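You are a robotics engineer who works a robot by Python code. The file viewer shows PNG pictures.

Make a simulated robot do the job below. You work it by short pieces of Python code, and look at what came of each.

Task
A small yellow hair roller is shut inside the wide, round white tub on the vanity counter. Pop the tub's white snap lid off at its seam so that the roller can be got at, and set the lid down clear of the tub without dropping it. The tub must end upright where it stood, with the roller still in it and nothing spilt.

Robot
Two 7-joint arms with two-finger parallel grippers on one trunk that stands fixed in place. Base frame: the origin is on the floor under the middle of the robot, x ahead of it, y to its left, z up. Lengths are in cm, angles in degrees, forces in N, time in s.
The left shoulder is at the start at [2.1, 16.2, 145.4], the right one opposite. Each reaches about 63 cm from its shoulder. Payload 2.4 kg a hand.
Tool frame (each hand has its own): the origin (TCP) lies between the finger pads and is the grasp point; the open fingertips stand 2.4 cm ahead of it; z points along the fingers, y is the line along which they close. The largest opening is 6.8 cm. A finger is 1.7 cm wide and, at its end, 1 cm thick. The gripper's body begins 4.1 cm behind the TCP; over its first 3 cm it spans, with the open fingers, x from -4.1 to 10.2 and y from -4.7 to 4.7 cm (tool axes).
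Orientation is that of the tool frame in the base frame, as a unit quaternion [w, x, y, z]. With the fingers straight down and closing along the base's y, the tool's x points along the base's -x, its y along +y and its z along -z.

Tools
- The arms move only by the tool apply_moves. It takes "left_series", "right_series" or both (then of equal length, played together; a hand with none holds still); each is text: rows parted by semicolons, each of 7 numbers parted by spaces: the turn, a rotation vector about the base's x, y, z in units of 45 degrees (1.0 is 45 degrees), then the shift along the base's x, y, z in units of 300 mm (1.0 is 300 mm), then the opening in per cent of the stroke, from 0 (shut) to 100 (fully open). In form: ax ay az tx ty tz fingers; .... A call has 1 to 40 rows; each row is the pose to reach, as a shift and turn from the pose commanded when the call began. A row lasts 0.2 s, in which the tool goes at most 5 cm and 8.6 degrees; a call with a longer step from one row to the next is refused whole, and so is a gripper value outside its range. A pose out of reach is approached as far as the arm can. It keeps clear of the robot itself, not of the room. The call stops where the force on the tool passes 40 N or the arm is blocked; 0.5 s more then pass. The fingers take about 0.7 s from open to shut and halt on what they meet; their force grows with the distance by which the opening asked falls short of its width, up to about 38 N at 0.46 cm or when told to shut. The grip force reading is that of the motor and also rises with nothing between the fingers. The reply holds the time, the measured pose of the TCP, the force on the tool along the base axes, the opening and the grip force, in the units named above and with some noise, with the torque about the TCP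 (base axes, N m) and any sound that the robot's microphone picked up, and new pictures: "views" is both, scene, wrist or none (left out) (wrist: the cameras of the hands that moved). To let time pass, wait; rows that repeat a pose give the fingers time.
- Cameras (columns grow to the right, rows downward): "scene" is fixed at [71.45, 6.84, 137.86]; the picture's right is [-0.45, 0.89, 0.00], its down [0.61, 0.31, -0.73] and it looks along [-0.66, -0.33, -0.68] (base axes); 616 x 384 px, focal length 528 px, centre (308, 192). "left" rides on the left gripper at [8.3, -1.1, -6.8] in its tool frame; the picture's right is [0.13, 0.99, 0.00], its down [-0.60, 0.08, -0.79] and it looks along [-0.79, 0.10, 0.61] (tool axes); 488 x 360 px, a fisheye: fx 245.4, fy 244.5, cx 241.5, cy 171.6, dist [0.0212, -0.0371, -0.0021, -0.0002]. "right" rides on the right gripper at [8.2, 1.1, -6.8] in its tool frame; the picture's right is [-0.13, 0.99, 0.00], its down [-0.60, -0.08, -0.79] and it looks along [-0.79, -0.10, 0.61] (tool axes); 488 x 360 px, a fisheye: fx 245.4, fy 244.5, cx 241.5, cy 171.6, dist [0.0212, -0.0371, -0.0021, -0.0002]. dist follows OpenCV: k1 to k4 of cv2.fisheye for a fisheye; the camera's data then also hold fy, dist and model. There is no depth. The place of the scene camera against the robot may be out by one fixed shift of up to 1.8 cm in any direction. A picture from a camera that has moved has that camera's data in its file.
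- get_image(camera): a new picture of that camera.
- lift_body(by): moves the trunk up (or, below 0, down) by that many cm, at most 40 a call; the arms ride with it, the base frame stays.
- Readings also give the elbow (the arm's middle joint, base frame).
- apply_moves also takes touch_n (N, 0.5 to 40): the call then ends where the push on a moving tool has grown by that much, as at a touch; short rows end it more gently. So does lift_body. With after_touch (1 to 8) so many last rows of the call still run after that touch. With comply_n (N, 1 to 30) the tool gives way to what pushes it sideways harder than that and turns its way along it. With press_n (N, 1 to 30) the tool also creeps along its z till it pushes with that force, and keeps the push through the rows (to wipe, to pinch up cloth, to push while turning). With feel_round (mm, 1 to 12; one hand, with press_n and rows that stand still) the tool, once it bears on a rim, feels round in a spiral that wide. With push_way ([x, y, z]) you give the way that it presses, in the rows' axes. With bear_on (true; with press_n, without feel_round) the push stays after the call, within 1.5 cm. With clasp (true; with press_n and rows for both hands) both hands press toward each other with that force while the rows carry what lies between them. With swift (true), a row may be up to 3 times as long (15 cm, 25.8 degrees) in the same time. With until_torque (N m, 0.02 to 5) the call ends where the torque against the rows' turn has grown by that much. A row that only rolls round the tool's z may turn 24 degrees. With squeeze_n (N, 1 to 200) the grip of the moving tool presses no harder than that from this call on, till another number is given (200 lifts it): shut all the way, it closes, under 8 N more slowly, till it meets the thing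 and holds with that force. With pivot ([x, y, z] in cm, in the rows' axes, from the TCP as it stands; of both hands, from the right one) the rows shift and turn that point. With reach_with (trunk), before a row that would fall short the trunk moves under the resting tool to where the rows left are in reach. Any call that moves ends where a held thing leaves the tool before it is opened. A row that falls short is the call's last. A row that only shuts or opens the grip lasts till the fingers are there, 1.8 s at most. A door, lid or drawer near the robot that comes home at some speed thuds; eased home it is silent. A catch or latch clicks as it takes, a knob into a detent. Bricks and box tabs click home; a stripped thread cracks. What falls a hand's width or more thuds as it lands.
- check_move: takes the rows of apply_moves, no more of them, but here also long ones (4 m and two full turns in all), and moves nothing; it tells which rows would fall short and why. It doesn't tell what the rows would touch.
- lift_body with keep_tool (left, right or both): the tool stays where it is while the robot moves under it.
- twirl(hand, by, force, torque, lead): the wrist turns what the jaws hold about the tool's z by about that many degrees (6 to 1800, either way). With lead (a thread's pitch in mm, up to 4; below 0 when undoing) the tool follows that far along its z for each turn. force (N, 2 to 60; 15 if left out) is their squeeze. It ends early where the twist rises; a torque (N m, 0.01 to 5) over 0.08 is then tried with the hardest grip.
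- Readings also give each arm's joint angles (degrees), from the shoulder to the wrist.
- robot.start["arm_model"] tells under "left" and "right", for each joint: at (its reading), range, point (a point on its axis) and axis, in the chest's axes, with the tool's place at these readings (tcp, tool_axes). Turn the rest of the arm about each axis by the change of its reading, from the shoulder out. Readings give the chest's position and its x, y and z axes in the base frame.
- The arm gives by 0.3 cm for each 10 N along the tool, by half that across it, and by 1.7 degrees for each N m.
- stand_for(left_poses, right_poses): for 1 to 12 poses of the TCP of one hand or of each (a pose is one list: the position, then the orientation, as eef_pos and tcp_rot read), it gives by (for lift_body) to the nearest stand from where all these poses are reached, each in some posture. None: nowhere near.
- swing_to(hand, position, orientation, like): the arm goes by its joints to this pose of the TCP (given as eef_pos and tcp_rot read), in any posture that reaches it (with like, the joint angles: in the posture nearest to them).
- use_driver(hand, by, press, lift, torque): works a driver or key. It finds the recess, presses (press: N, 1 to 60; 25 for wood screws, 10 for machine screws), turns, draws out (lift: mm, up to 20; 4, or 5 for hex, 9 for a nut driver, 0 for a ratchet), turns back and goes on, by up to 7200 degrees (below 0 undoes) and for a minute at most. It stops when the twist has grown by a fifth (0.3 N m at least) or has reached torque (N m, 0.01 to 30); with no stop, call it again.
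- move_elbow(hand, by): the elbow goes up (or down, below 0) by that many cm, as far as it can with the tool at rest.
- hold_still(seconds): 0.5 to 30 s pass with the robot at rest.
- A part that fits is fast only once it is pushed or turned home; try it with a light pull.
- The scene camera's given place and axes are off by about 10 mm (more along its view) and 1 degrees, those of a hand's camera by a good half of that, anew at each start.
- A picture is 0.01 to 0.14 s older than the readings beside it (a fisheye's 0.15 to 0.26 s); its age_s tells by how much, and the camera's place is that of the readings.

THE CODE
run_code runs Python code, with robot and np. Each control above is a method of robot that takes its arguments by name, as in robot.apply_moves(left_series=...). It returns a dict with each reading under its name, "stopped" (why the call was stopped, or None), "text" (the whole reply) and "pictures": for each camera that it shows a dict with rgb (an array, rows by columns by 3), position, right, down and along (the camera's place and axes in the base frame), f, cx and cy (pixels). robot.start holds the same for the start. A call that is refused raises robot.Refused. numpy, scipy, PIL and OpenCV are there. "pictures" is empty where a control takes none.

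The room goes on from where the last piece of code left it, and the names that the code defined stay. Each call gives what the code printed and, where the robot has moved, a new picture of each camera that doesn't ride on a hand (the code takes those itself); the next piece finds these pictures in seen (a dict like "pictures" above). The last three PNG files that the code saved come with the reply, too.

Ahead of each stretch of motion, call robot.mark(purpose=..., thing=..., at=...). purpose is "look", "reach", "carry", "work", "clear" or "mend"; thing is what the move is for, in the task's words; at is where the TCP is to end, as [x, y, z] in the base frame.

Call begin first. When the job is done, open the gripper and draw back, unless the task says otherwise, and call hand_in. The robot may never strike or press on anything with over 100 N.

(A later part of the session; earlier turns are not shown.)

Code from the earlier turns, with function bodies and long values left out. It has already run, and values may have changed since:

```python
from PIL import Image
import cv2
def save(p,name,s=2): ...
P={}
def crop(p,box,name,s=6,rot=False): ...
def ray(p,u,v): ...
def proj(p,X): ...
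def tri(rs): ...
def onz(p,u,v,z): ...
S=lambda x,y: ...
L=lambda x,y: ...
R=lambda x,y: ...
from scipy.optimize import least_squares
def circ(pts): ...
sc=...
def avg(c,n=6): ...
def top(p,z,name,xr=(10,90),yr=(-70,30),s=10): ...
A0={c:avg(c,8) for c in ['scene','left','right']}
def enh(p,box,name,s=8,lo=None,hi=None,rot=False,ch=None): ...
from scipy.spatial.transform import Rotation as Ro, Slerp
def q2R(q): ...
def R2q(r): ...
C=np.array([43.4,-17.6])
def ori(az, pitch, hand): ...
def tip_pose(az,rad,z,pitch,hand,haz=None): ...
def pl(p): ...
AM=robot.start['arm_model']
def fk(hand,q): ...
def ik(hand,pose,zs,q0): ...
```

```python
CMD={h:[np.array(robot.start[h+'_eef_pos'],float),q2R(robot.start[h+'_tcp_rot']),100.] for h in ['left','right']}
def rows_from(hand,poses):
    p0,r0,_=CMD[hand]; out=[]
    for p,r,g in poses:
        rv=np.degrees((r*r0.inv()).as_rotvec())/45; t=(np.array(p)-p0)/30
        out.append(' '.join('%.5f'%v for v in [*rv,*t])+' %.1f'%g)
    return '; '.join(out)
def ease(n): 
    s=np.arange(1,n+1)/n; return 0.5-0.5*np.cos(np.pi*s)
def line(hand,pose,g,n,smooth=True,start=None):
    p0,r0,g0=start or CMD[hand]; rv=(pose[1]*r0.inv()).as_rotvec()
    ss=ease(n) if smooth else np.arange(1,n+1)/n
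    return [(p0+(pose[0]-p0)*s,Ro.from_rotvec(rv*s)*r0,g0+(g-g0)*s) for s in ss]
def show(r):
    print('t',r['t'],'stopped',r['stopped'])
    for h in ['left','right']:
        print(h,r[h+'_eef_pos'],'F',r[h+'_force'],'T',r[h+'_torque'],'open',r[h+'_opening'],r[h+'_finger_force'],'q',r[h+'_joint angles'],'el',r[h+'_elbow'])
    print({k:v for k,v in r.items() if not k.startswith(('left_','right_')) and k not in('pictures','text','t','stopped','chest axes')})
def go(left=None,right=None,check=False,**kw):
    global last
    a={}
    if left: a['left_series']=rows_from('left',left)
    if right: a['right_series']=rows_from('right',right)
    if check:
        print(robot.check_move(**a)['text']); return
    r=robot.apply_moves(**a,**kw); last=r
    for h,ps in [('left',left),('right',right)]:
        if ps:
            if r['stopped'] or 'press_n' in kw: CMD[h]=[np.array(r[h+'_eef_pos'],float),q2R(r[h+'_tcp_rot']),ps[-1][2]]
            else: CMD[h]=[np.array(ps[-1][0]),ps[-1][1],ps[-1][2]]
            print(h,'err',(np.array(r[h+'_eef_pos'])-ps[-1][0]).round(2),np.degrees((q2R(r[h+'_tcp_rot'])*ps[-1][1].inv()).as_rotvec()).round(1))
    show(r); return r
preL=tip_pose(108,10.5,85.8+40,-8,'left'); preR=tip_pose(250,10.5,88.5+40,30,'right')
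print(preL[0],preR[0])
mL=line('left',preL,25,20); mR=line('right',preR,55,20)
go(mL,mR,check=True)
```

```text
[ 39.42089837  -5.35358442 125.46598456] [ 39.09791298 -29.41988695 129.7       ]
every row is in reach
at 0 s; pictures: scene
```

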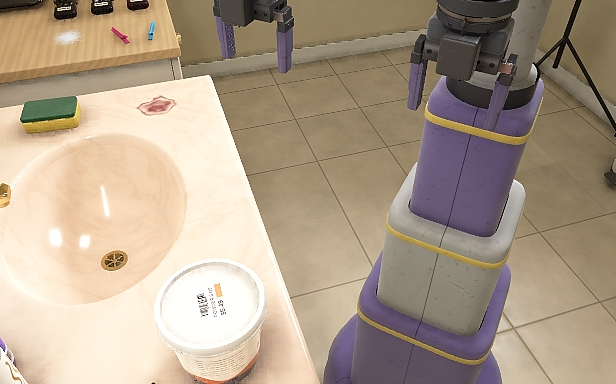

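```python
robot.mark(purpose="reach",thing="white tub",at=[float(v) for v in preL[0]])
r=go(mL,mR)
print(r['text'])
for c in ['left','right']:
    p=robot.get_image(camera=c)['pictures'][c]; P[c+'1']=p; save(p,c+'.png')
```

```text
left err [-0.09  0.16  0.08] [0.  0.1 0.2]
right err [-0.12  0.24 -0.09] [ 0.1  0.  -0.3]
t 5.2 stopped None
left [39.33, -5.19, 125.55] F [1.0, -1.0, -0.6] T [-0.02, 0.04, 0.0] open 1.81 0.1 q [17.5, -10.5, 0.3, 78.4, 86.4, -69.6, 3.0] el [11.5, 11.77, 123.72]
right [38.98, -29.18, 129.61] F [1.4, 0.2, -0.1] T [-0.02, -0.01, -0.01] open 3.87 0.1 q [34.9, 45.3, 4.1, 65.9, 96.3, -99.5, 15.9] el [13.63, -33.51, 133.07]
{"left joints allow a turn about the tool's z of": [170.0, -140.0], "right joints allow a turn about the tool's z of": [160.0, -180.0], 'trunk travel left (down, up)': [-66.6, 18.3], 'chest position': [0.65, -0.34, 145.39]}
t: 5.2
left_eef_pos: [39.33, -5.19, 125.55]
left_tcp_rot: [-0.119, 0.104, -0.648, 0.745]
left_force: [1.0, -1.0, -0.6]
left_torque: [-0.02, 0.04, 0.0]
left_opening: 1.81
left_finger_force: 0.1
left_joint angles: [17.5, -10.5, 0.3, 78.4, 86.4, -69.6, 3.0]
left_elbow: [11.5, 11.77, 123.72]
right_eef_pos: [38.98, -29.18, 129.61]
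right_tcp_rot: [0.088, 0.153, 0.852, 0.493]
right_force: [1.4, 0.2, -0.1]
right_torque: [-0.02, -0.01, -0.01]
right_opening: 3.87
right_finger_force: 0.1
right_joint angles: [34.9, 45.3, 4.1, 65.9, 96.3, -99.5, 15.9]
right_elbow: [13.63, -33.51, 133.07]
left joints allow a turn about the tool's z of: [170.0, -140.0]
right joints allow a turn about the tool's z of: [160.0, -180.0]
trunk travel left (down, up): [-66.6, 18.3]
chest position: [0.65, -0.34, 145.39]
chest axes: [[1.0, 0.0, -0.0083], [0.0, 1.0, 0.0021], [0.0083, -0.002, 1.0]]
at 5 s; pictures: scene, left.png, right.png
```

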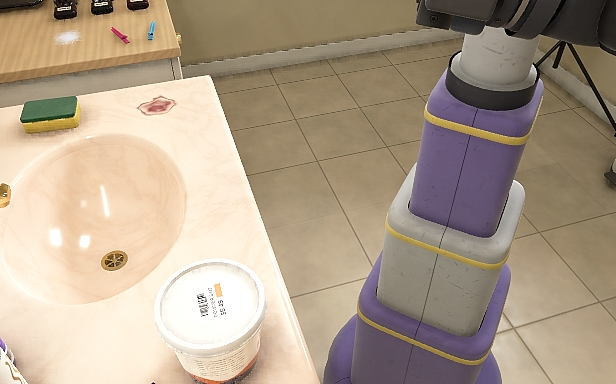

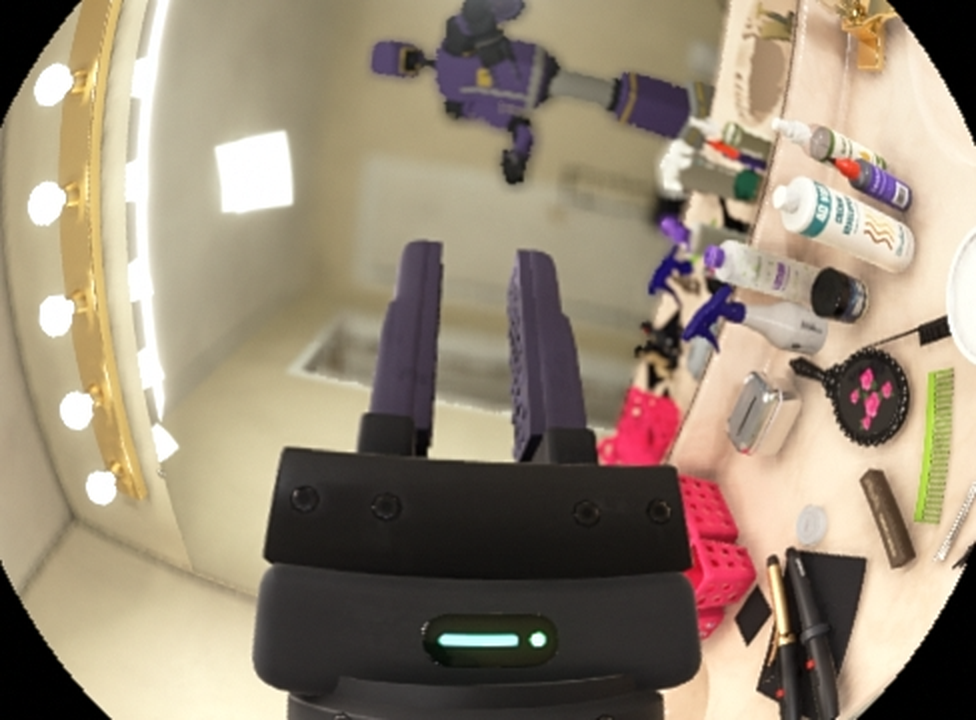

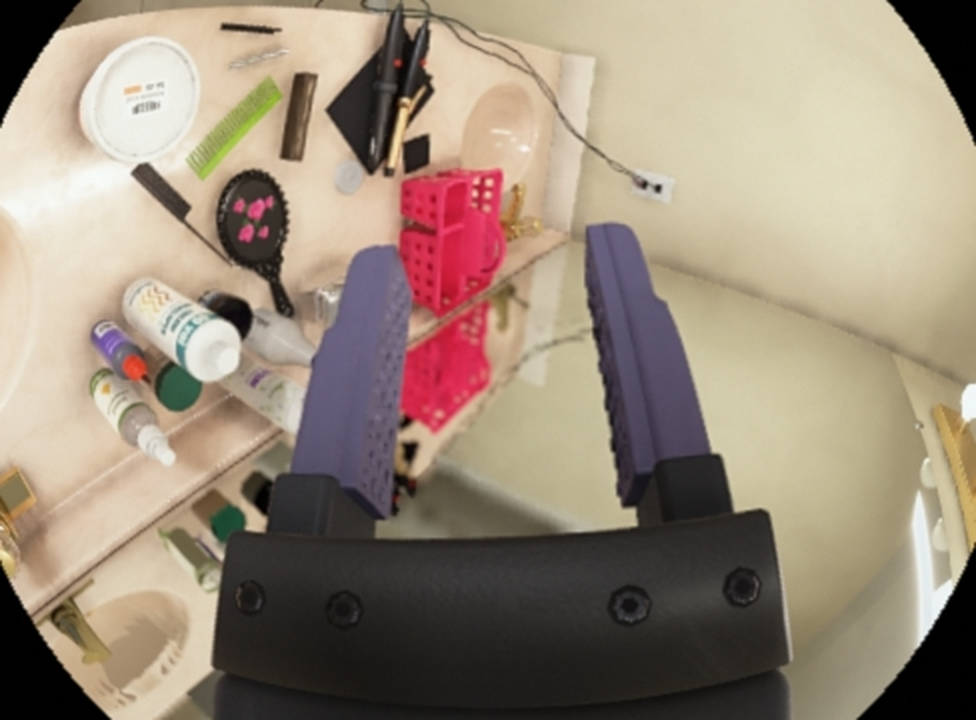

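```python
rs=[ray(P['left'],*L(343,499)),ray(P['right'],*R(449,531)),ray(P['right1'],132.5/2-.5,89.5/2-.5)]
X,e=tri(rs); print(X,e)
if np.linalg.norm(X-[41.95,-17.99,87.8])<1.5:
    robot.mark(purpose="reach",thing="white tub",at=[39.3,-5.2,85.5])
    r=robot.lift_body(by=-40); show(r); last=r
    for h in CMD: CMD[h]=[np.array(r[h+'_eef_pos'],float),q2R(r[h+'_tcp_rot']),CMD[h][2]]
    for c in ['left','right']:
        p=avg(c,4); P[c+'2']=p; save(p,c+'.png')
```

```text
[ 41.36261185 -18.22685537  88.02060022] [0.56, 0.21, 0.75]
t 10.6 stopped None
left [39.19, -5.14, 85.66] F [0.3, -0.3, 0.0] T [0.01, 0.02, 0.0] open 1.81 0.1 q [17.2, -5.3, -7.3, 90.1, 90.1, -63.6, 7.1] el [11.76, 13.66, 81.94]
right [38.87, -29.18, 89.77] F [0.1, -0.4, -0.3] T [0.06, -0.01, 0.01] open 3.87 0.1 q [31.4, 46.4, 13.2, 78.0, 99.0, -100.6, 20.7] el [14.06, -33.93, 91.43]
{'trunk travel left (down, up)': [-26.6, 58.3], 'chest position': [3.68, -0.2, 105.28]}
at 11 s; pictures: scene, left.png, right.png
```

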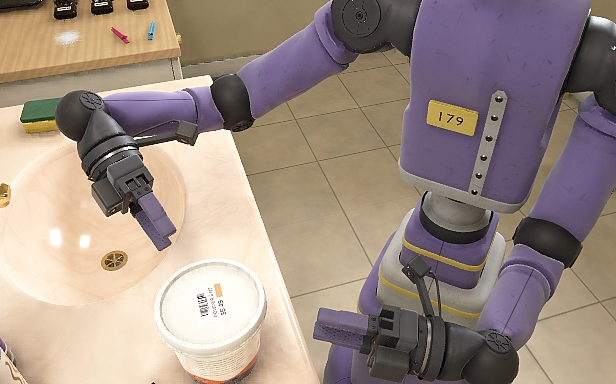

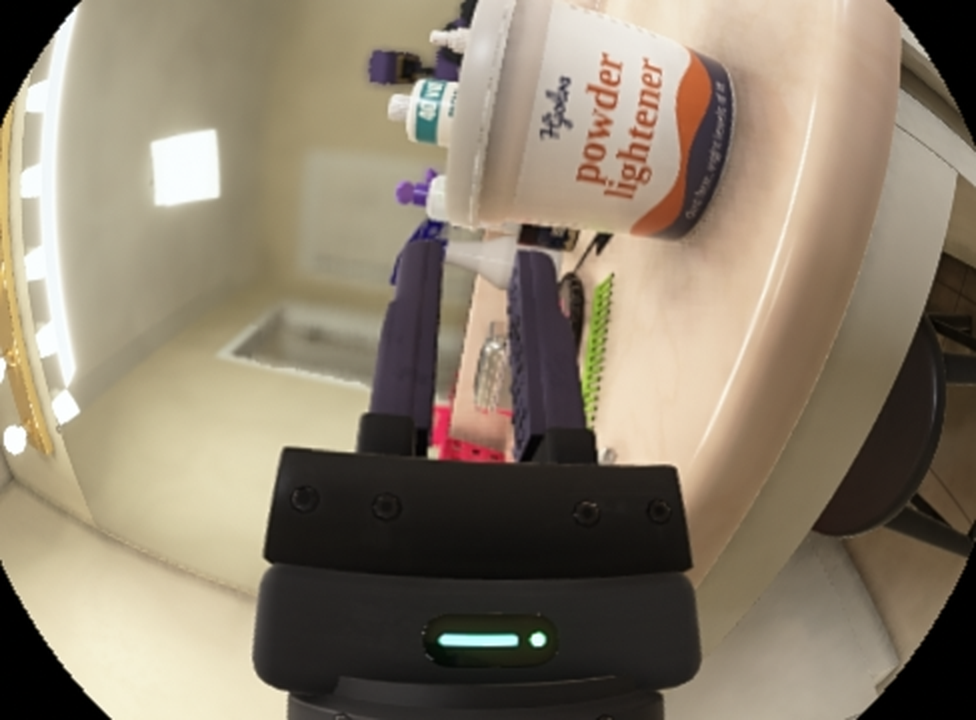

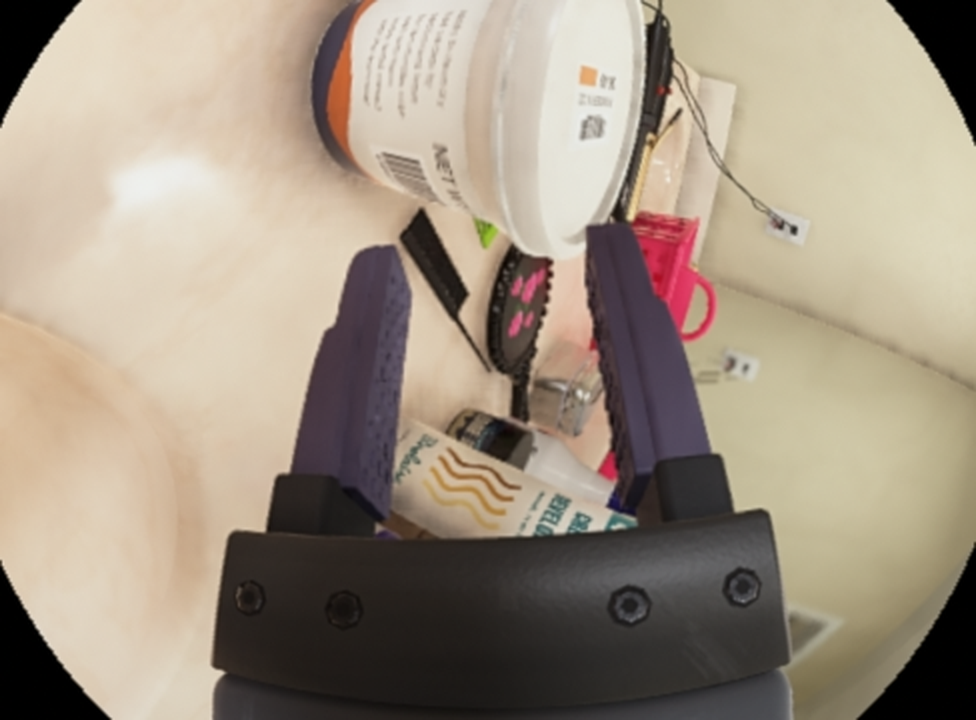

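```python
def view(p,target,name,f=900,W=1000,H=900,lo=0,hi=255,level=True):
    al=np.array(target,float)-p['position']; cy=H/2
    if level:
        cy=H/2+f*al[2]/np.hypot(*al[:2]); al[2]=0
    al/=np.linalg.norm(al); ri=np.cross(al,[0,0,1]); ri/=np.linalg.norm(ri); dn=np.cross(al,ri)
    U,V=np.meshgrid(np.arange(W),np.arange(H))
    D=((U.ravel()-W/2)/f)[:,None]*ri+((V.ravel()-cy)/f)[:,None]*dn+al
    uv=proj(p,p['position']+D).astype(np.float32)
    src=p.get('f32',p['rgb'].astype(np.float32))
    im=cv2.remap(src,uv[:,0].reshape(H,W),uv[:,1].reshape(H,W),cv2.INTER_CUBIC)
    im=(np.clip((im-lo)/(hi-lo),0,1)*255).astype(np.uint8)
    if name: Image.fromarray(im).save(name)
    return dict(rgb=im,position=p['position'],right=ri,down=dn,along=al,f=f,cx=W/2,cy=cy)
P['left2']=avg('left',10);P['right2']=avg('right',10)
print(P['left2']['position'],P['right2']['position'])
VL=view(P['left2'],[43.4,-15.5,83.5],'a.png',f=950)
VR=view(P['right2'],[43.4,-19.5,84.5],'b.png',f=1100,level=False)
VLz=view(P['left2'],[45,-12.5,86],'c.png',f=3000,lo=100,hi=230)
```

```text
[29.35 -1.2  85.68] [ 29.25 -31.22  93.98]
at 11 s; pictures: a.png, b.png, c.png
```

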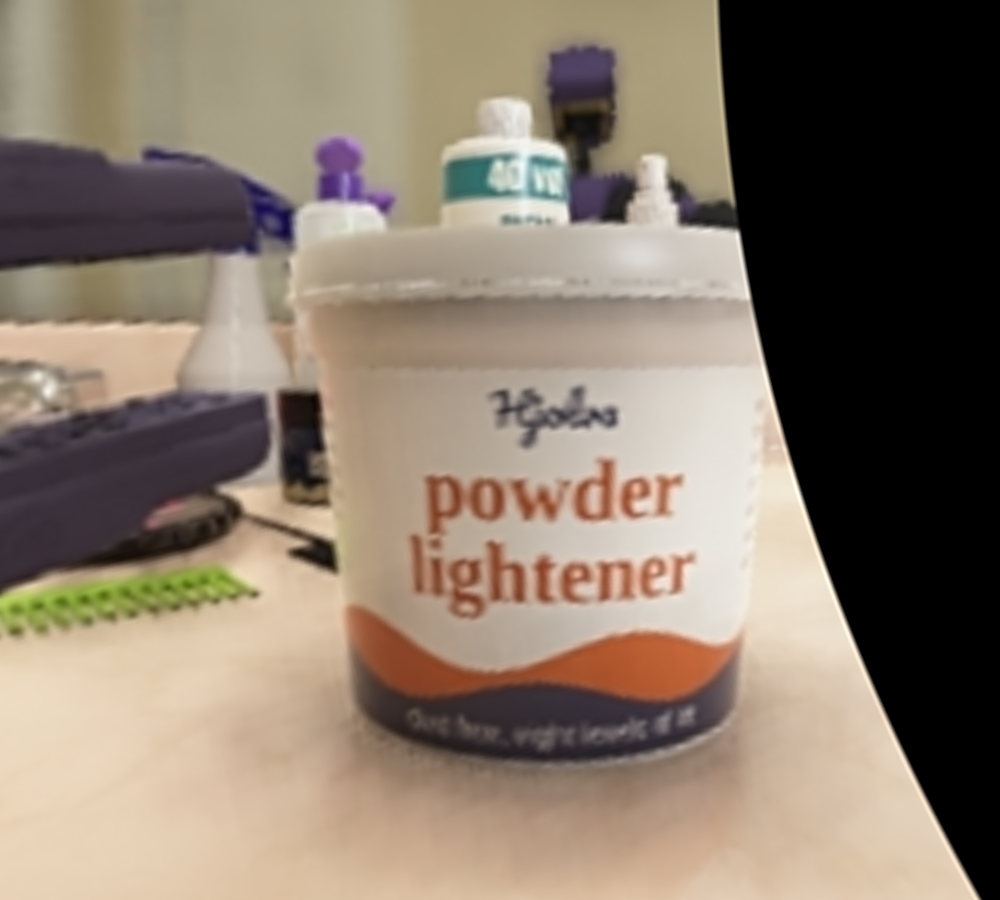

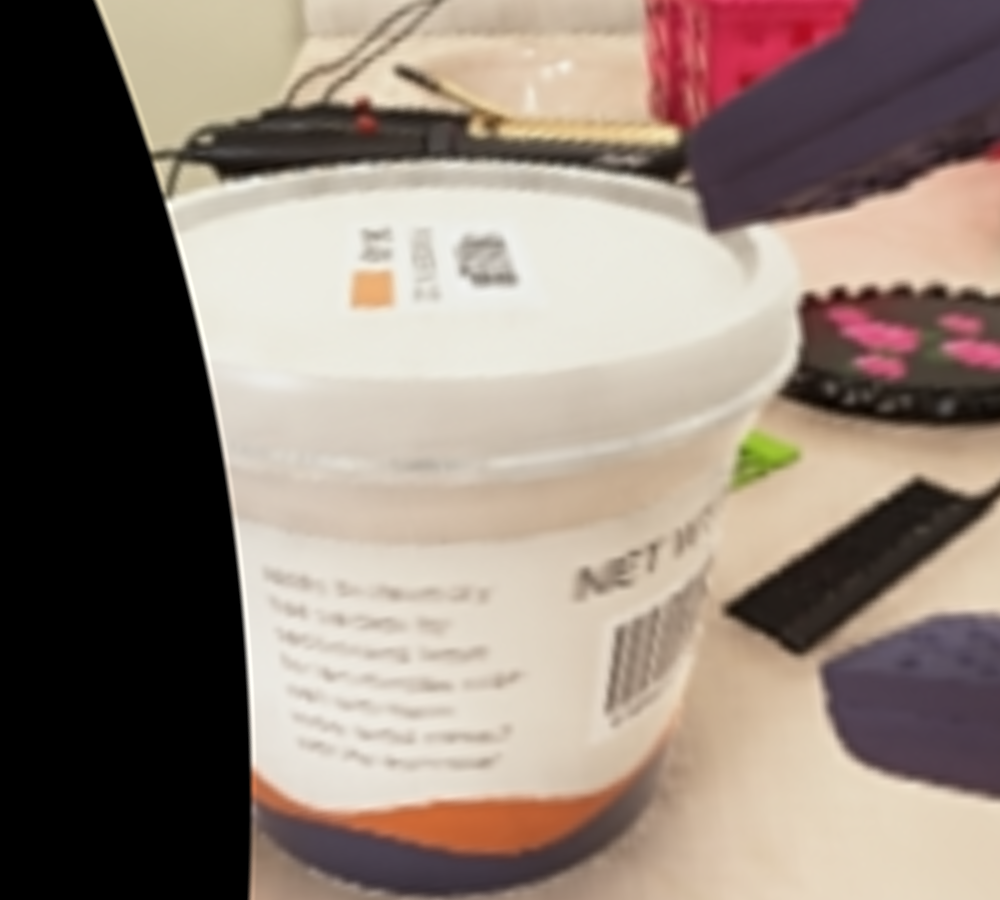

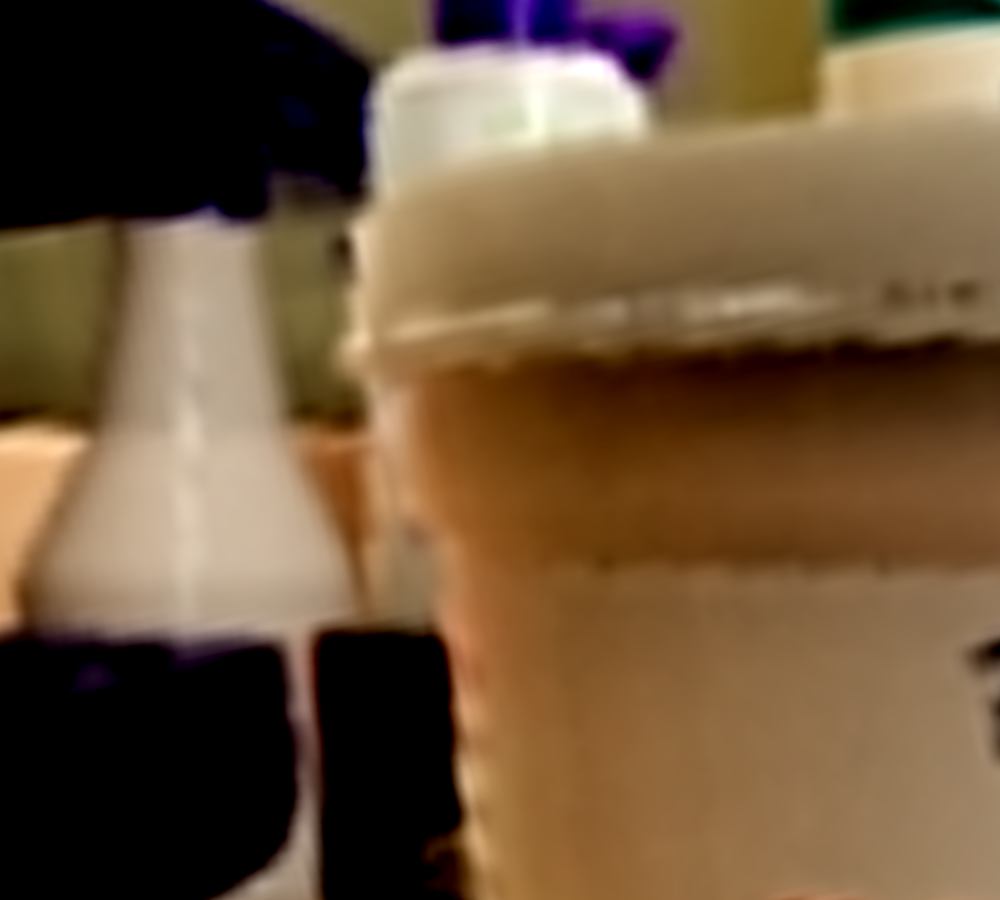

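```python
def toolcam(p,pos,R_):
    M=R_.as_matrix(); q=dict(p); q['position']=M.T@(p['position']-np.array(pos))
    for k in ['right','down','along']: q[k]=M.T@p[k]
    return q
def pose_avg(n=8):
    rs=[robot.get_image(camera='scene') for i in range(n)]
    return rs
rs=pose_avg(1); print(rs[0].keys())
TC={h:toolcam(P[h+'2'],CMD[h][0],CMD[h][1]) for h in ['left','right']}
for h in TC: print(h,[TC[h][k].round(3) for k in ['position','right','down','along']])
def ov(p,box,s,polys,name,gain=1.0):
    a=p.get('f32',p['rgb'].astype(np.float32))[box[1]:box[3],box[0]:box[2]]
    a=np.clip(cv2.resize(a,None,fx=s,fy=s,interpolation=cv2.INTER_CUBIC)*gain,0,255).astype(np.uint8).copy()
    for uv,col in polys:
        pts=((np.array(uv)-box[:2]+.5)*s).round().astype(np.int32)
        cv2.polylines(a,[pts],False,col,1)
    Image.fromarray(a).save(name)
def fing(o):
    out=[]
    for s in (1,-1):
        for x in (.85,-.85):
            out.append(np.array([[x,s*o/2,-2.4],[x,s*o/2,2.4],[x,s*(o/2+1),2.4],[x,s*(o/2+1),0]]))
        out.append(np.array([[.85,s*o/2,2.4],[-.85,s*o/2,2.4]]))
    return out
ov(P['left2'],(170,100,310,240),7,[(proj(TC['left'],f),(0,255,0)) for f in fing(1.81)],'a.png',1.6)
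ov(P['right2'],(140,95,370,265),5,[(proj(TC['right'],f),(0,255,0)) for f in fing(3.87)],'b.png',1.3)
ov(A0['left'],(110,100,360,240),5,[(proj(TC['left'],f),(0,255,0)) for f in fing(6.78)],'c.png',1.6)
```

```text
dict_keys(['stopped', 'text', 'taken', 'pictures'])
left [array([ 8.108, -0.971, -6.757]), array([ 0.13 ,  0.991, -0.001]), array([-0.606,  0.079, -0.791]), array([-0.785,  0.104,  0.611])]
right [array([ 8.301,  1.024, -6.669]), array([-0.129,  0.992, -0.002]), array([-0.604, -0.08 , -0.793]), array([-0.786, -0.101,  0.609])]
at 11 s; pictures: a.png, b.png, c.png
```

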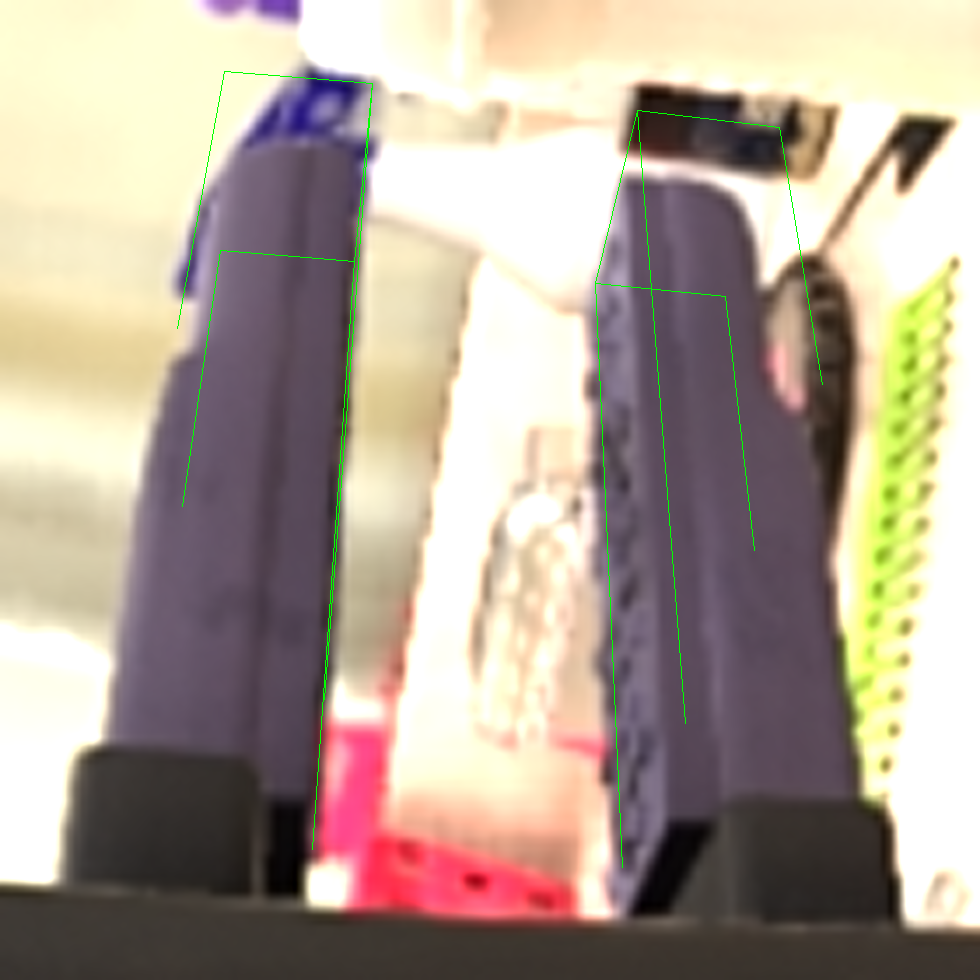

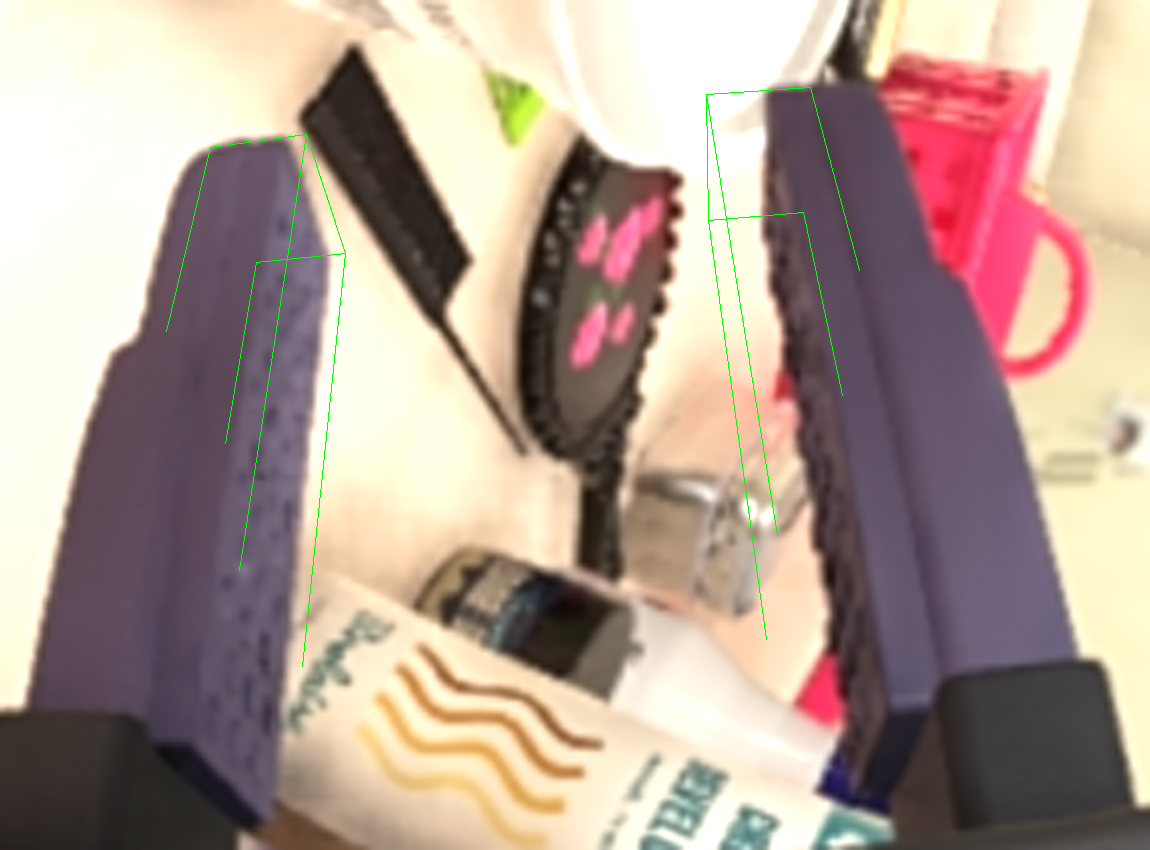

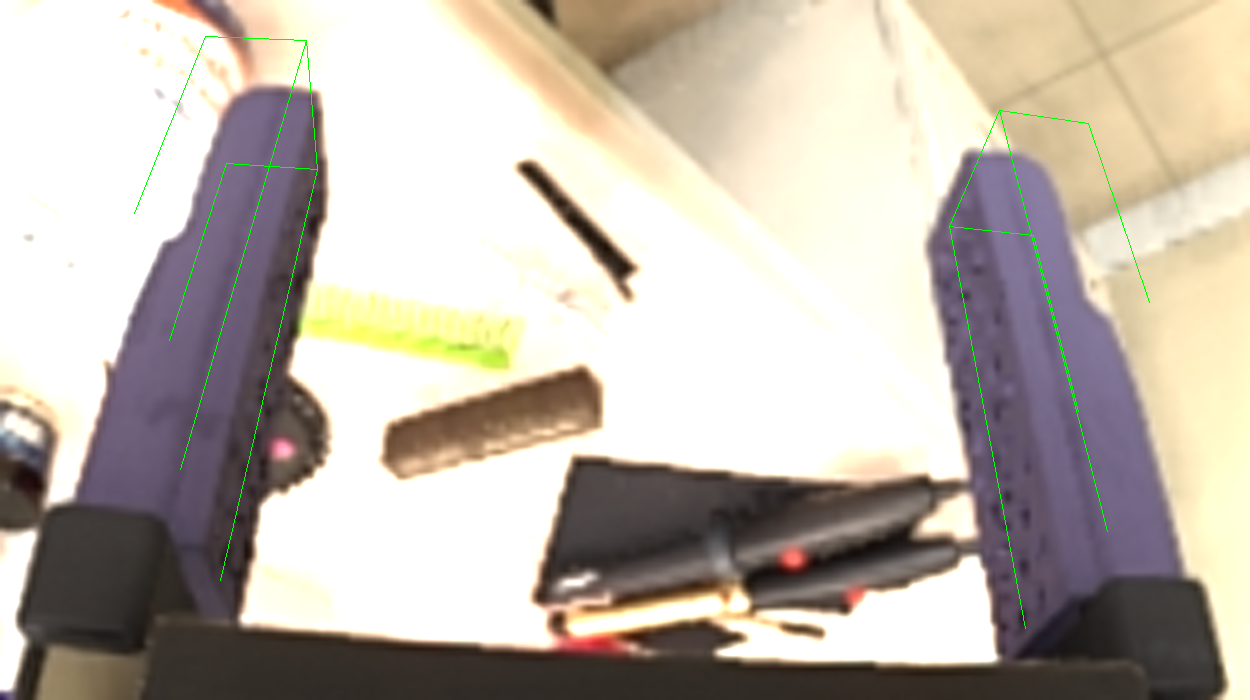

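```python
P['scene2']=avg('scene',4)
crop(P['scene2'],(120,180,200,260),'a.png',10)
crop(P['scene2'],(300,290,390,370),'b.png',10)
H2=lambda x,y:(x/2-.5,y/2-.5)
def BX(b,s): return lambda x,y:(b[0]+x/s-.5,b[1]+y/s-.5)
def viaV(V,p):
    def f(x,y):
        o,d=ray(V,x,y); return tuple(proj(p,o+d)[0])
    return f
vl=viaV(VL,P['left2']); vr=viaV(VR,P['right2']); vlz=viaV(VLz,P['left2'])
lc=BX((110,100),5); la=BX((170,100),7); rb=BX((140,95),5); rc=BX((310,95),6)
NOM={'left':dict(TC['left'],position=np.array([8.25,-1.1,-6.75])),'right':dict(TC['right'],position=np.array([8.25,1.1,-6.75]))}
def corr(p,c):
    M=np.stack([p['right'],p['down'],p['along']],1); U,_,Vt=np.linalg.svd(M); M=U@Vt
    q=dict(p); q['position']=p['position']+M@c[:3]; M2=M@Ro.from_rotvec(np.radians(c[3:])).as_matrix()
    q['right'],q['down'],q['along']=M2.T; return q
# (hand, opening, side, kind, uv)
GF=[('left',6.78,-1,'nt',lc(319,92)),('left',6.78,-1,'ft',lc(328,194)),('left',6.78,-1,'nb',lc(207,547)),('left',6.78,1,'nt',lc(966,150)),('left',6.78,1,'ft',lc(927,245)),
('left',1.81,-1,'nt',la(362,147)),('left',1.81,1,'nt',la(624,174)),('left',1.81,1,'ft',la(588,315)),('left',1.81,1,'nb',la(668,822)),('left',1.81,-1,'nb',la(308,800)),
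('right',3.87,-1,'nt',rb(287,139)),('right',3.87,-1,'ft',rb(330,258)),('right',3.87,-1,'nb',rb(187,742)),('right',3.87,-1,'fb',rb(270,820)),
('right',3.87,1,'nt',rb(768,89)),('right',3.87,1,'ft',rb(763,220)),('right',3.87,1,'nb',rb(893,708)),('right',3.87,1,'fb',rb(857,793)),
('right',6.8,1,'nt',rc(103,94)),('right',6.8,1,'ft',rc(80,255)),('right',6.8,1,'nb',rc(335,812)),('right',6.8,1,'fb',rc(250,918)),('right',6.8,-1,'nt',H2(331,254)),('right',6.8,-1,'ft',H2(355,302))]
SCR={'left':[(303,498),(386,506),(587,512),(659,510)],'right':[(249,598),(344,609),(629,605),(742,586)]}
WF={'orange':[('scene',S(529,301)),('left',L(343,499)),('right',R(449,531)),('right1',H2(132.5,89.5)),('right2',vr(373,289))],
'bar':[('scene',S(437,388)),('left',L(352,562)),('right',R(425,600)),('right1',H2(147,107)),('right2',vr(487,260))],
'clipa':[('left',lc(524,163)),('right',rc(342,232)),('right1',H2(221,26))],
'clipb':[('left',lc(632,298)),('right',rc(434,379)),('right1',H2(281,31))],
'tca':[('right1',H2(131,173)),('right2',rb(300,120))],'tcb':[('right1',H2(146,163)),('right2',rb(354,44))],
'outlet':[('right',H2(819,603)),('right1',H2(652,187)),('right2',H2(788,226))],
'drain':[('scene',H2(228,521)),('left',H2(80,87)),('right',H2(261,112))],
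'disc':[('left',H2(414,419)),('left1',H2(811,524)),('right1',H2(348,177))],
'gcomb':[('left',lc(507,367)),('left1',H2(916,521)),('right1',H2(282,96))],
'gcomb2':[('left1',H2(930,372)),('right1',H2(204,179))],
'cap':[('left1',H2(779,196)),('right1',H2(228,361)),('left2',vl(505,102))],
'spray':[('left1',H2(774,123)),('right1',H2(169,459)),('left2',vl(652,156))]}
VIEWS={'scene':A0['scene'],'left':A0['left'],'right':A0['right'],'left1':P['left1'],'right1':P['right1'],'left2':P['left2'],'right2':P['right2']}
CUR=[('top','scene',[S(*q) for q in sc[:8]]),
('top','left',[L(*q) for q in [(165,570),(230,640),(320,688),(420,706)]]),
('top','right',[R(*q) for q in [(205,660),(280,722),(400,743),(520,728),(640,665)]]),
('top','left2',[vl(*q) for q in [(330,240),(400,230),(480,226),(600,225),(720,229)]]),
('top','right2',[vr(*q) for q in [(200,188),(300,166),(430,157),(560,163),(670,185)]]),
('lip','left2',[vlz(*q) for q in [(450,368),(600,358),(800,348),(980,340)]]+[vl(620,298),vl(730,302)]),
('lip','right2',[vr(*q) for q in [(250,468),(350,482),(450,483),(560,472),(660,445),(740,405),(785,370)]]),
('base','left2',[vl(*q) for q in [(365,722),(420,748),(490,761),(560,765),(640,757),(700,742)]]),
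('base','right2',[vr(*q) for q in [(290,860),(350,886),(430,894),(520,880),(600,843),(650,795)]]),
('base','left',[L(*q) for q in [(400,163),(460,150),(530,165),(590,208)]]),
('base','right',[R(*q) for q in [(250,205),(320,160),(400,143),(470,155)]])]
SIL=[('lip','left2',vlz(342,350)),('lip','right2',vr(800,335))]
names=list(WF); X0=[tri([ray(VIEWS[v],*uv) for v,uv in WF[n]])[0] for n in names]
TH=np.radians(np.arange(0,361,2.))
def pd(uv,poly):
    a=poly[:-1];b=poly[1:];d=b-a;t=np.clip(((uv-a)*d).sum(1)/(d*d).sum(1),0,1);e=uv-(a+t[:,None]*d);n=np.hypot(*e.T);i=n.argmin()
    return n[i]*np.sign(d[i,0]*e[i,1]-d[i,1]*e[i,0])
EXTRA=[]
def res(x,dbg=False):
    cc={'left':x[0:6],'right':x[6:12],'scene':x[12:18]}; w,wb,zb,do,xs,zs,y1,y2=x[18:26]; cx,cy,zt,rt,zl,rl,zb_,rb_=x[26:34]; Xs=x[34:].reshape(-1,3)
    out={}
    out['prior']=np.r_[cc['left']/[.5,.5,.7,.7,.7,.7],cc['right']/[.5,.5,.7,.7,.7,.7],cc['scene']/[1,1,1.5,1,1,1],(w-.83)/.05,do/.1]
    T={h:corr(NOM[h],cc[h]) for h in NOM}; r=[]
    for h,o,s,k,uv in GF:
        X=[{'nt':w,'ft':-w,'nb':wb,'fb':-wb}[k],s*(o+do)/2,2.4 if k[1]=='t' else zb]; r+=list((proj(T[h],X)[0]-uv)/.8)
    out['fing']=np.array(r); r=[]
    for h in SCR:
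        for y,uv in zip([-y1,-y2,y2,y1],SCR[h]): r+=list((proj(T[h],[xs,y,zs])[0]-H2(*uv))/.8)
    out['scr']=np.array(r); r=[]
    V={v:corr(VIEWS[v],cc[v.rstrip('0123456789')]) for v in VIEWS}
    for n,X in zip(names,Xs):
        for v,uv in WF[n]: r+=list((proj(V[v],X)[0]-uv)/1.)
    out['wf']=np.array(r); r=[]
    cs={'top':(rt,zt),'lip':(rl,zl),'base':(rb_,zb_)}
    for k,v,pts in CUR+[(k,v,[uv]) for k,v,uv in SIL]:
        rr,zz=cs[k]; poly=proj(V[v],np.stack([cx+rr*np.cos(TH),cy+rr*np.sin(TH),np.full(len(TH),zz)],1))
        r+=[pd(np.array(uv),poly)/1. for uv in pts]
    out['cur']=np.array(r); r=[]
    for v,X,uv in EXTRA: r+=list((proj(V[v],X)[0]-uv)/1.5)
    out['ex']=np.array(r)
    return out if dbg else np.concatenate(list(out.values()))
x0=np.r_[np.zeros(18),.85,1,-2.4,0,1.2,-4.8,3.2,1.8,43.4,-17.6,88.2,6.1,86.9,6.3,77.5,4.6,np.ravel(X0)]
sol=least_squares(res,x0,loss='soft_l1',f_scale=1.5); x=sol.x
np.set_printoptions(suppress=True,precision=2,linewidth=150)
print(x[:6],x[6:12],x[12:18],x[18:26],x[26:34],sep='\n')
for n,X in zip(names,x[34:].reshape(-1,3)): print(n,X)
for k,v in res(x,True).items(): print(k,v.round(1))
```

```text
[ 0.16 -0.02 -1.17  0.13  0.22  0.41]
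[-0.23 -0.36  1.46 -0.07 -0.08  0.04]
[ 0.73 -0.06  0.36  0.02  0.43 -0.35]
[ 0.79  0.79 -3.02  0.23  1.84 -5.    2.92  1.6 ]
[ 43.63 -18.17  87.63   6.18  86.59   6.4   77.27   4.67]
orange [ 41.98 -18.49  87.34]
bar [ 44.38 -18.87  87.3 ]
clipa [48.46 -2.69 77.05]
clipb [55.07  2.57 78.47]
tca [ 50.72 -23.03  77.1 ]
tcb [ 51.58 -20.62  76.75]
outlet [145.77  50.81 108.63]
drain [ 31.13 -51.12  63.4 ]
disc [81.29 -3.73 77.4 ]
gcomb [62.49 -2.82 77.14]
gcomb2 [ 59.54 -18.4   77.58]
cap [ 60.95 -34.89  97.37]
spray [ 60.04 -46.07  96.08]
prior [ 0.3 -0.  -1.7  0.2  0.3  0.6 -0.5 -0.7  2.1 -0.1 -0.1  0.1  0.7 -0.1  0.2  0.   0.4 -0.3 -0.8  2.3]
fing [-0.3 -0.2 -0.2  0.7 -0.8 -0.2 -0.2 -0.2 -0.4  0.1 -1.6  0.5 -0.3  0.   0.   0.3  0.7 -0.6 -0.1 -0.1 -0.4 -0.5 -0.3  0.6  0.8  0.4 -0.4  0.4 -0.4
 -0.   0.1  0.3 -1.2 -0.3 -0.3 -0.1 -0.1  0.  -0.  -0.6 -0.8  0.1  0.   0.6  0.5 -0.4 -0.6 -1. ]
scr [ 0.5  0.2  0.6  0.1 -0.   0.1  0.1 -0.1  0.3 -0.2  0.1  0.3  0.5 -0.2  0.5 -0. ]
wf [-1.1  0.4 -0.4 -0.4  0.4 -0.   0.1  0.3  0.2 -0.6 -0.3  0.2 -0.3  0.1  0.5 -0.  -0.4  0.4  0.1 -0.3 -0.2 -0.3  0.4  0.1  0.2  0.3 -0.1  0.3  0.1
 -0.4  0.1  0.  -0.   0.2  0.  -0.1  0.1 -1.9 -0.1  0.6  0.   0.7 -0.1 -0.4 -0.5  0.1 -0.   0.1 -0.4 -0.3  0.2  0.1  0.   0.7  0.6  0.3 -0.2  0.4
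  0.2  0.1  0.  -0.1 -0.   0.  -0.4  0.1 -0.4 -0.2 -0.  -0.   0.4 -0.2  0.2 -0.4  0.  -0.2  0.5 -0.2  0.2 -0.3]
cur [ 1.4  0.1 -0.8 -0.2  0.2 -0.  -0.  -0.7  0.   0.3  0.2 -0.4  0.2  0.4 -0.1 -0.1 -1.1  0.8  0.   0.1  0.2  0.1 -0.3  0.8  0.9  0.8  0.1 -0.3  1.
  2.1  2.8  2.2  0.1  0.1  1.2  1.5  1.5  0.5 -1.  -1.   0.9  0.4 -0.  -0.  -0.2  0.2 -0.4 -0.1 -0.5 -0.6 -0.1  0.9 -0.6  0.   0.2 -0.1  0.8  0.3
 -0.1 -0.7  0.4 -1.1]
ex []
at 11 s; pictures: a.png, b.png
```

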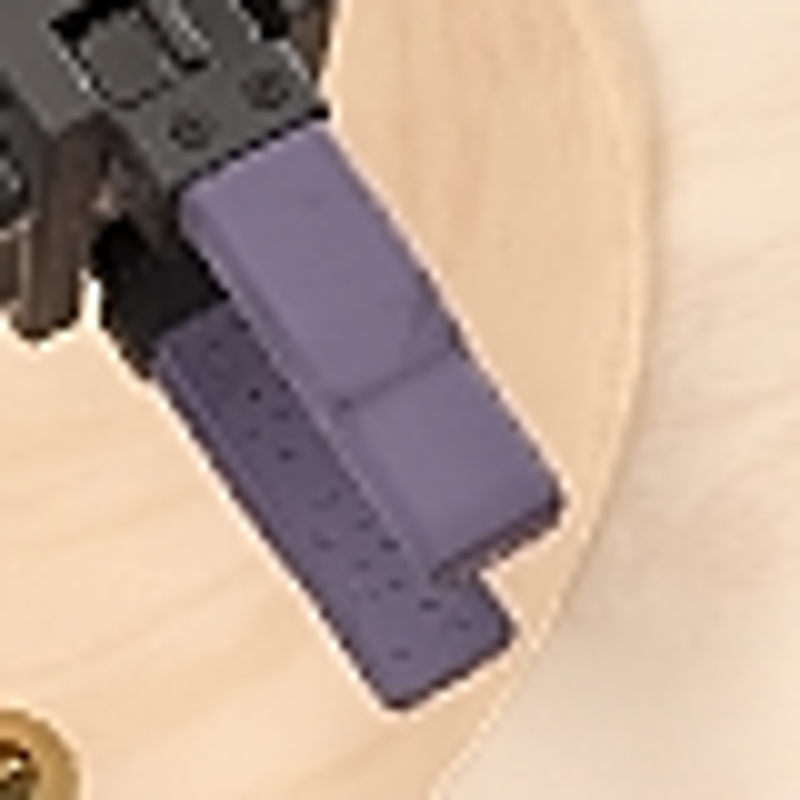

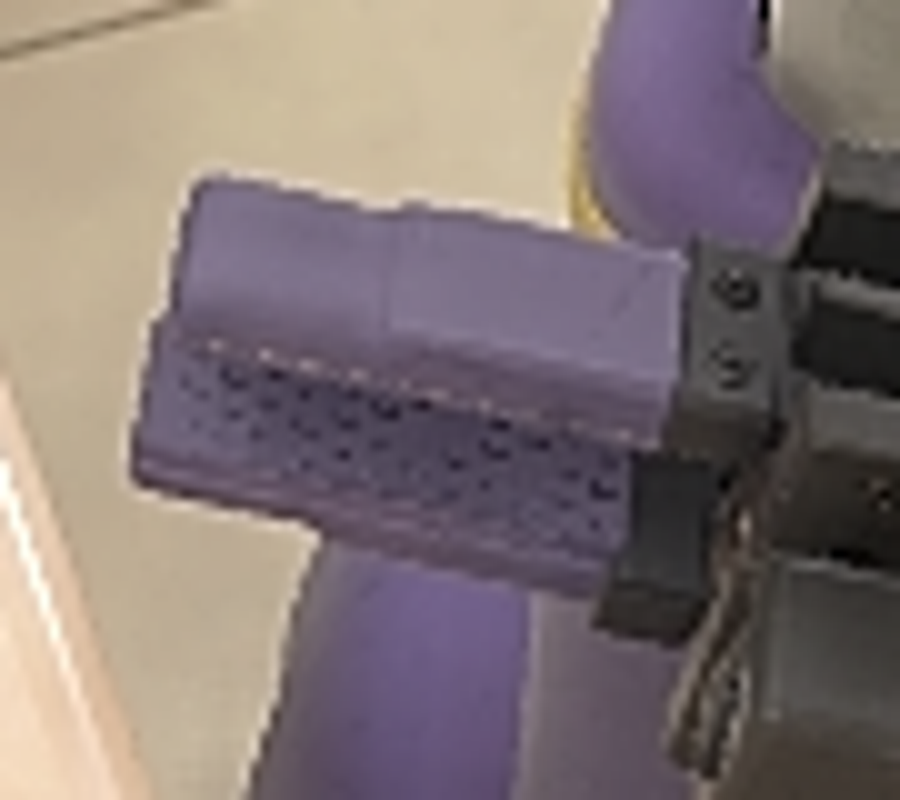

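```python
def tw(h,X): return CMD[h][0]+CMD[h][1].apply(X)
sa=BX((120,180),10); sb=BX((300,290),10)
EXTRA=[('scene',tw('right',[-.8,-2.03,2.4]),sa(392,712)),('scene',tw('right',[.8,-2.03,2.4]),sa(520,637)),('scene',tw('left',[-.8,1.0,2.4]),sb(132,442))]
sc_=corr(A0['scene'],x[12:18])
for v,X,uv in EXTRA: print(proj(sc_,X)[0]-uv)
sol=least_squares(res,x,loss='soft_l1',f_scale=1.5); x=sol.x
print(x[:6],x[6:12],x[12:18],x[18:26],x[26:34],res(x,True)['ex'],sep='\n')
CC={'left':x[:6].copy(),'right':x[6:12].copy(),'scene':x[12:18].copy()}
C=x[26:28].copy()
def sil(p,uv,c=None):
    c=C if c is None else c
    o,d=ray(p,*uv); t=((c-o[:2])@d[:2])/(d[:2]@d[:2]); X=o+t*d; return round(float(np.hypot(*(X[:2]-c))),2),round(float(X[2]),2)
l2=corr(P['left2'],CC['left']); r2=corr(P['right2'],CC['right'])
print([sil(l2,vlz(*q)) for q in [(358,222),(355,310),(340,350),(360,378),(398,390),(408,480),(420,525),(442,565),(450,630),(458,750),(472,880)]])
print([sil(l2,vl(*q)) for q in [(339,560),(346,630),(353,700)]])
print([sil(r2,vr(*q)) for q in [(800,300),(800,340),(760,405),(733,470),(722,540),(690,680),(672,740)]])
T={h:corr(NOM[h],CC[h]) for h in NOM}
def onx(p,uv,xx):
    o,d=ray(p,*uv); return (o+d*(xx-o[0])/d[0])
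print([ (onx(T['left'],la(*q),.75)[1:]-[1.02,0]).round(2).tolist() for q in [(624,174),(668,178),(700,183),(730,197),(750,225),(762,290),(780,395),(808,425)]])
print([ (onx(T['right'],rc(*q),.75)[1:]-[3.51,0]).round(2).tolist() for q in [(103,94),(150,90),(200,90),(228,103),(255,145),(290,225),(322,305),(358,322)]])
```

```text
[0.84 1.13]
[-0.99  2.17]
[-5.63 -2.79]
[ 0.16 -0.02 -1.15  0.13  0.23  0.42]
[-0.23 -0.36  1.48 -0.06 -0.08  0.03]
[ 0.8   0.24  2.37  0.03 -0.08 -0.59]
[ 0.79  0.78 -3.01  0.22  1.82 -4.99  2.92  1.6 ]
[ 43.66 -18.19  87.66   6.03  86.58   6.37  77.25   4.66]
[ 0.36 -0.1  -0.61  0.52 -1.4  -0.4 ]
[(6.02, 87.51), (6.05, 86.85), (6.16, 86.55), (6.02, 86.35), (5.73, 86.26), (5.66, 85.58), (5.57, 85.25), (5.41, 84.94), (5.35, 84.45), (5.3, 83.55), (5.2, 82.56)]
[(4.98, 80.41), (4.83, 78.74), (4.67, 77.06)]
[(6.2, 87.21), (6.28, 86.56), (5.78, 85.27), (5.46, 83.93), (5.4, 82.47), (5.08, 79.14), (4.84, 77.49)]
[[0.02, 2.45], [0.37, 2.45], [0.61, 2.44], [0.84, 2.31], [0.96, 2.01], [0.98, 1.32], [0.99, 0.3], [1.16, 0.04]]
[[0.02, 2.45], [0.38, 2.47], [0.75, 2.44], [0.92, 2.29], [0.98, 1.82], [0.97, 1.02], [0.95, 0.3], [1.15, 0.14]]
at 11 s; pictures: none, as the robot has not moved
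```

```python
def pt_pose(hand,az,pitch,tp,rad,z):
    r=ori(az,pitch,hand); a=np.radians(az)
    return np.array([C[0]+rad*np.cos(a),C[1]+rad*np.sin(a),z])-r.apply(tp), r
AZL,AZR=101,265
oL,oR=3.3,3.0
gL,gR=(oL-0.05)/6.8*100,(oR-0.1)/6.8*100
nearL=pt_pose('left',AZL,-10,[0,oL/2+.7,2.4],5.1+0.9,81.2)
nearR=pt_pose('right',AZR,30,[0,-oR/2,2.4],5.72+0.9,85.75)
print(nearL[0],nearR[0])
endL=pt_pose('left',AZL,-10,[0,oL/2+.7,2.4],5.1-0.8,81.2); endR=pt_pose('right',AZR,30,[0,-oR/2,2.4],5.72-0.8,85.4)
mL=line('left',nearL,gL,8); mR=line('right',nearR,gR,8)
t=robot.check_move(left_series=rows_from('left',mL+[(*endL,gL)]),right_series=rows_from('right',mR+[(*endR,gR)]))['text']; print(t)
if t.startswith('every row'):
    robot.mark(purpose="reach",thing="white tub",at=[float(v) for v in nearL[0]])
    r=go(mL,mR)
    for c in ['left','right']:
        p=avg(c,6); P[c+'3']=p; save(p,c+'.png')
```

```text
[41.99 -9.58 83.1 ] [ 42.97 -26.11  88.25]
every row is in reach
left err [ 0.02 -0.03 -0.3 ] [ 0.   0.  -0.3]
right err [ 0.   -0.12 -0.07] [0.2 0.4 0.2]
t 12.8 stopped None
left [42.01, -9.61, 82.8] F [0.7, -0.4, -1.1] T [-0.01, 0.0, -0.02] open 3.36 0.1 q [32.2, -10.9, -7.3, 58.7, 96.3, -69.0, -10.3] el [16.95, 11.22, 84.93]
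right [42.97, -26.23, 88.18] F [0.4, -0.1, -0.2] T [0.0, 0.03, 0.01] open 2.97 0.1 q [56.7, 40.2, -8.9, 48.6, 94.6, -108.2, 1.6] el [20.76, -31.65, 94.67]
{"left joints allow a turn about the tool's z of": [160.0, -180.0], "right joints allow a turn about the tool's z of": [170.0, -170.0], 'trunk travel left (down, up)': [-26.6, 58.3], 'chest position': [3.9, -0.23, 105.3]}
at 13 s; pictures: scene, left.png, right.png
```

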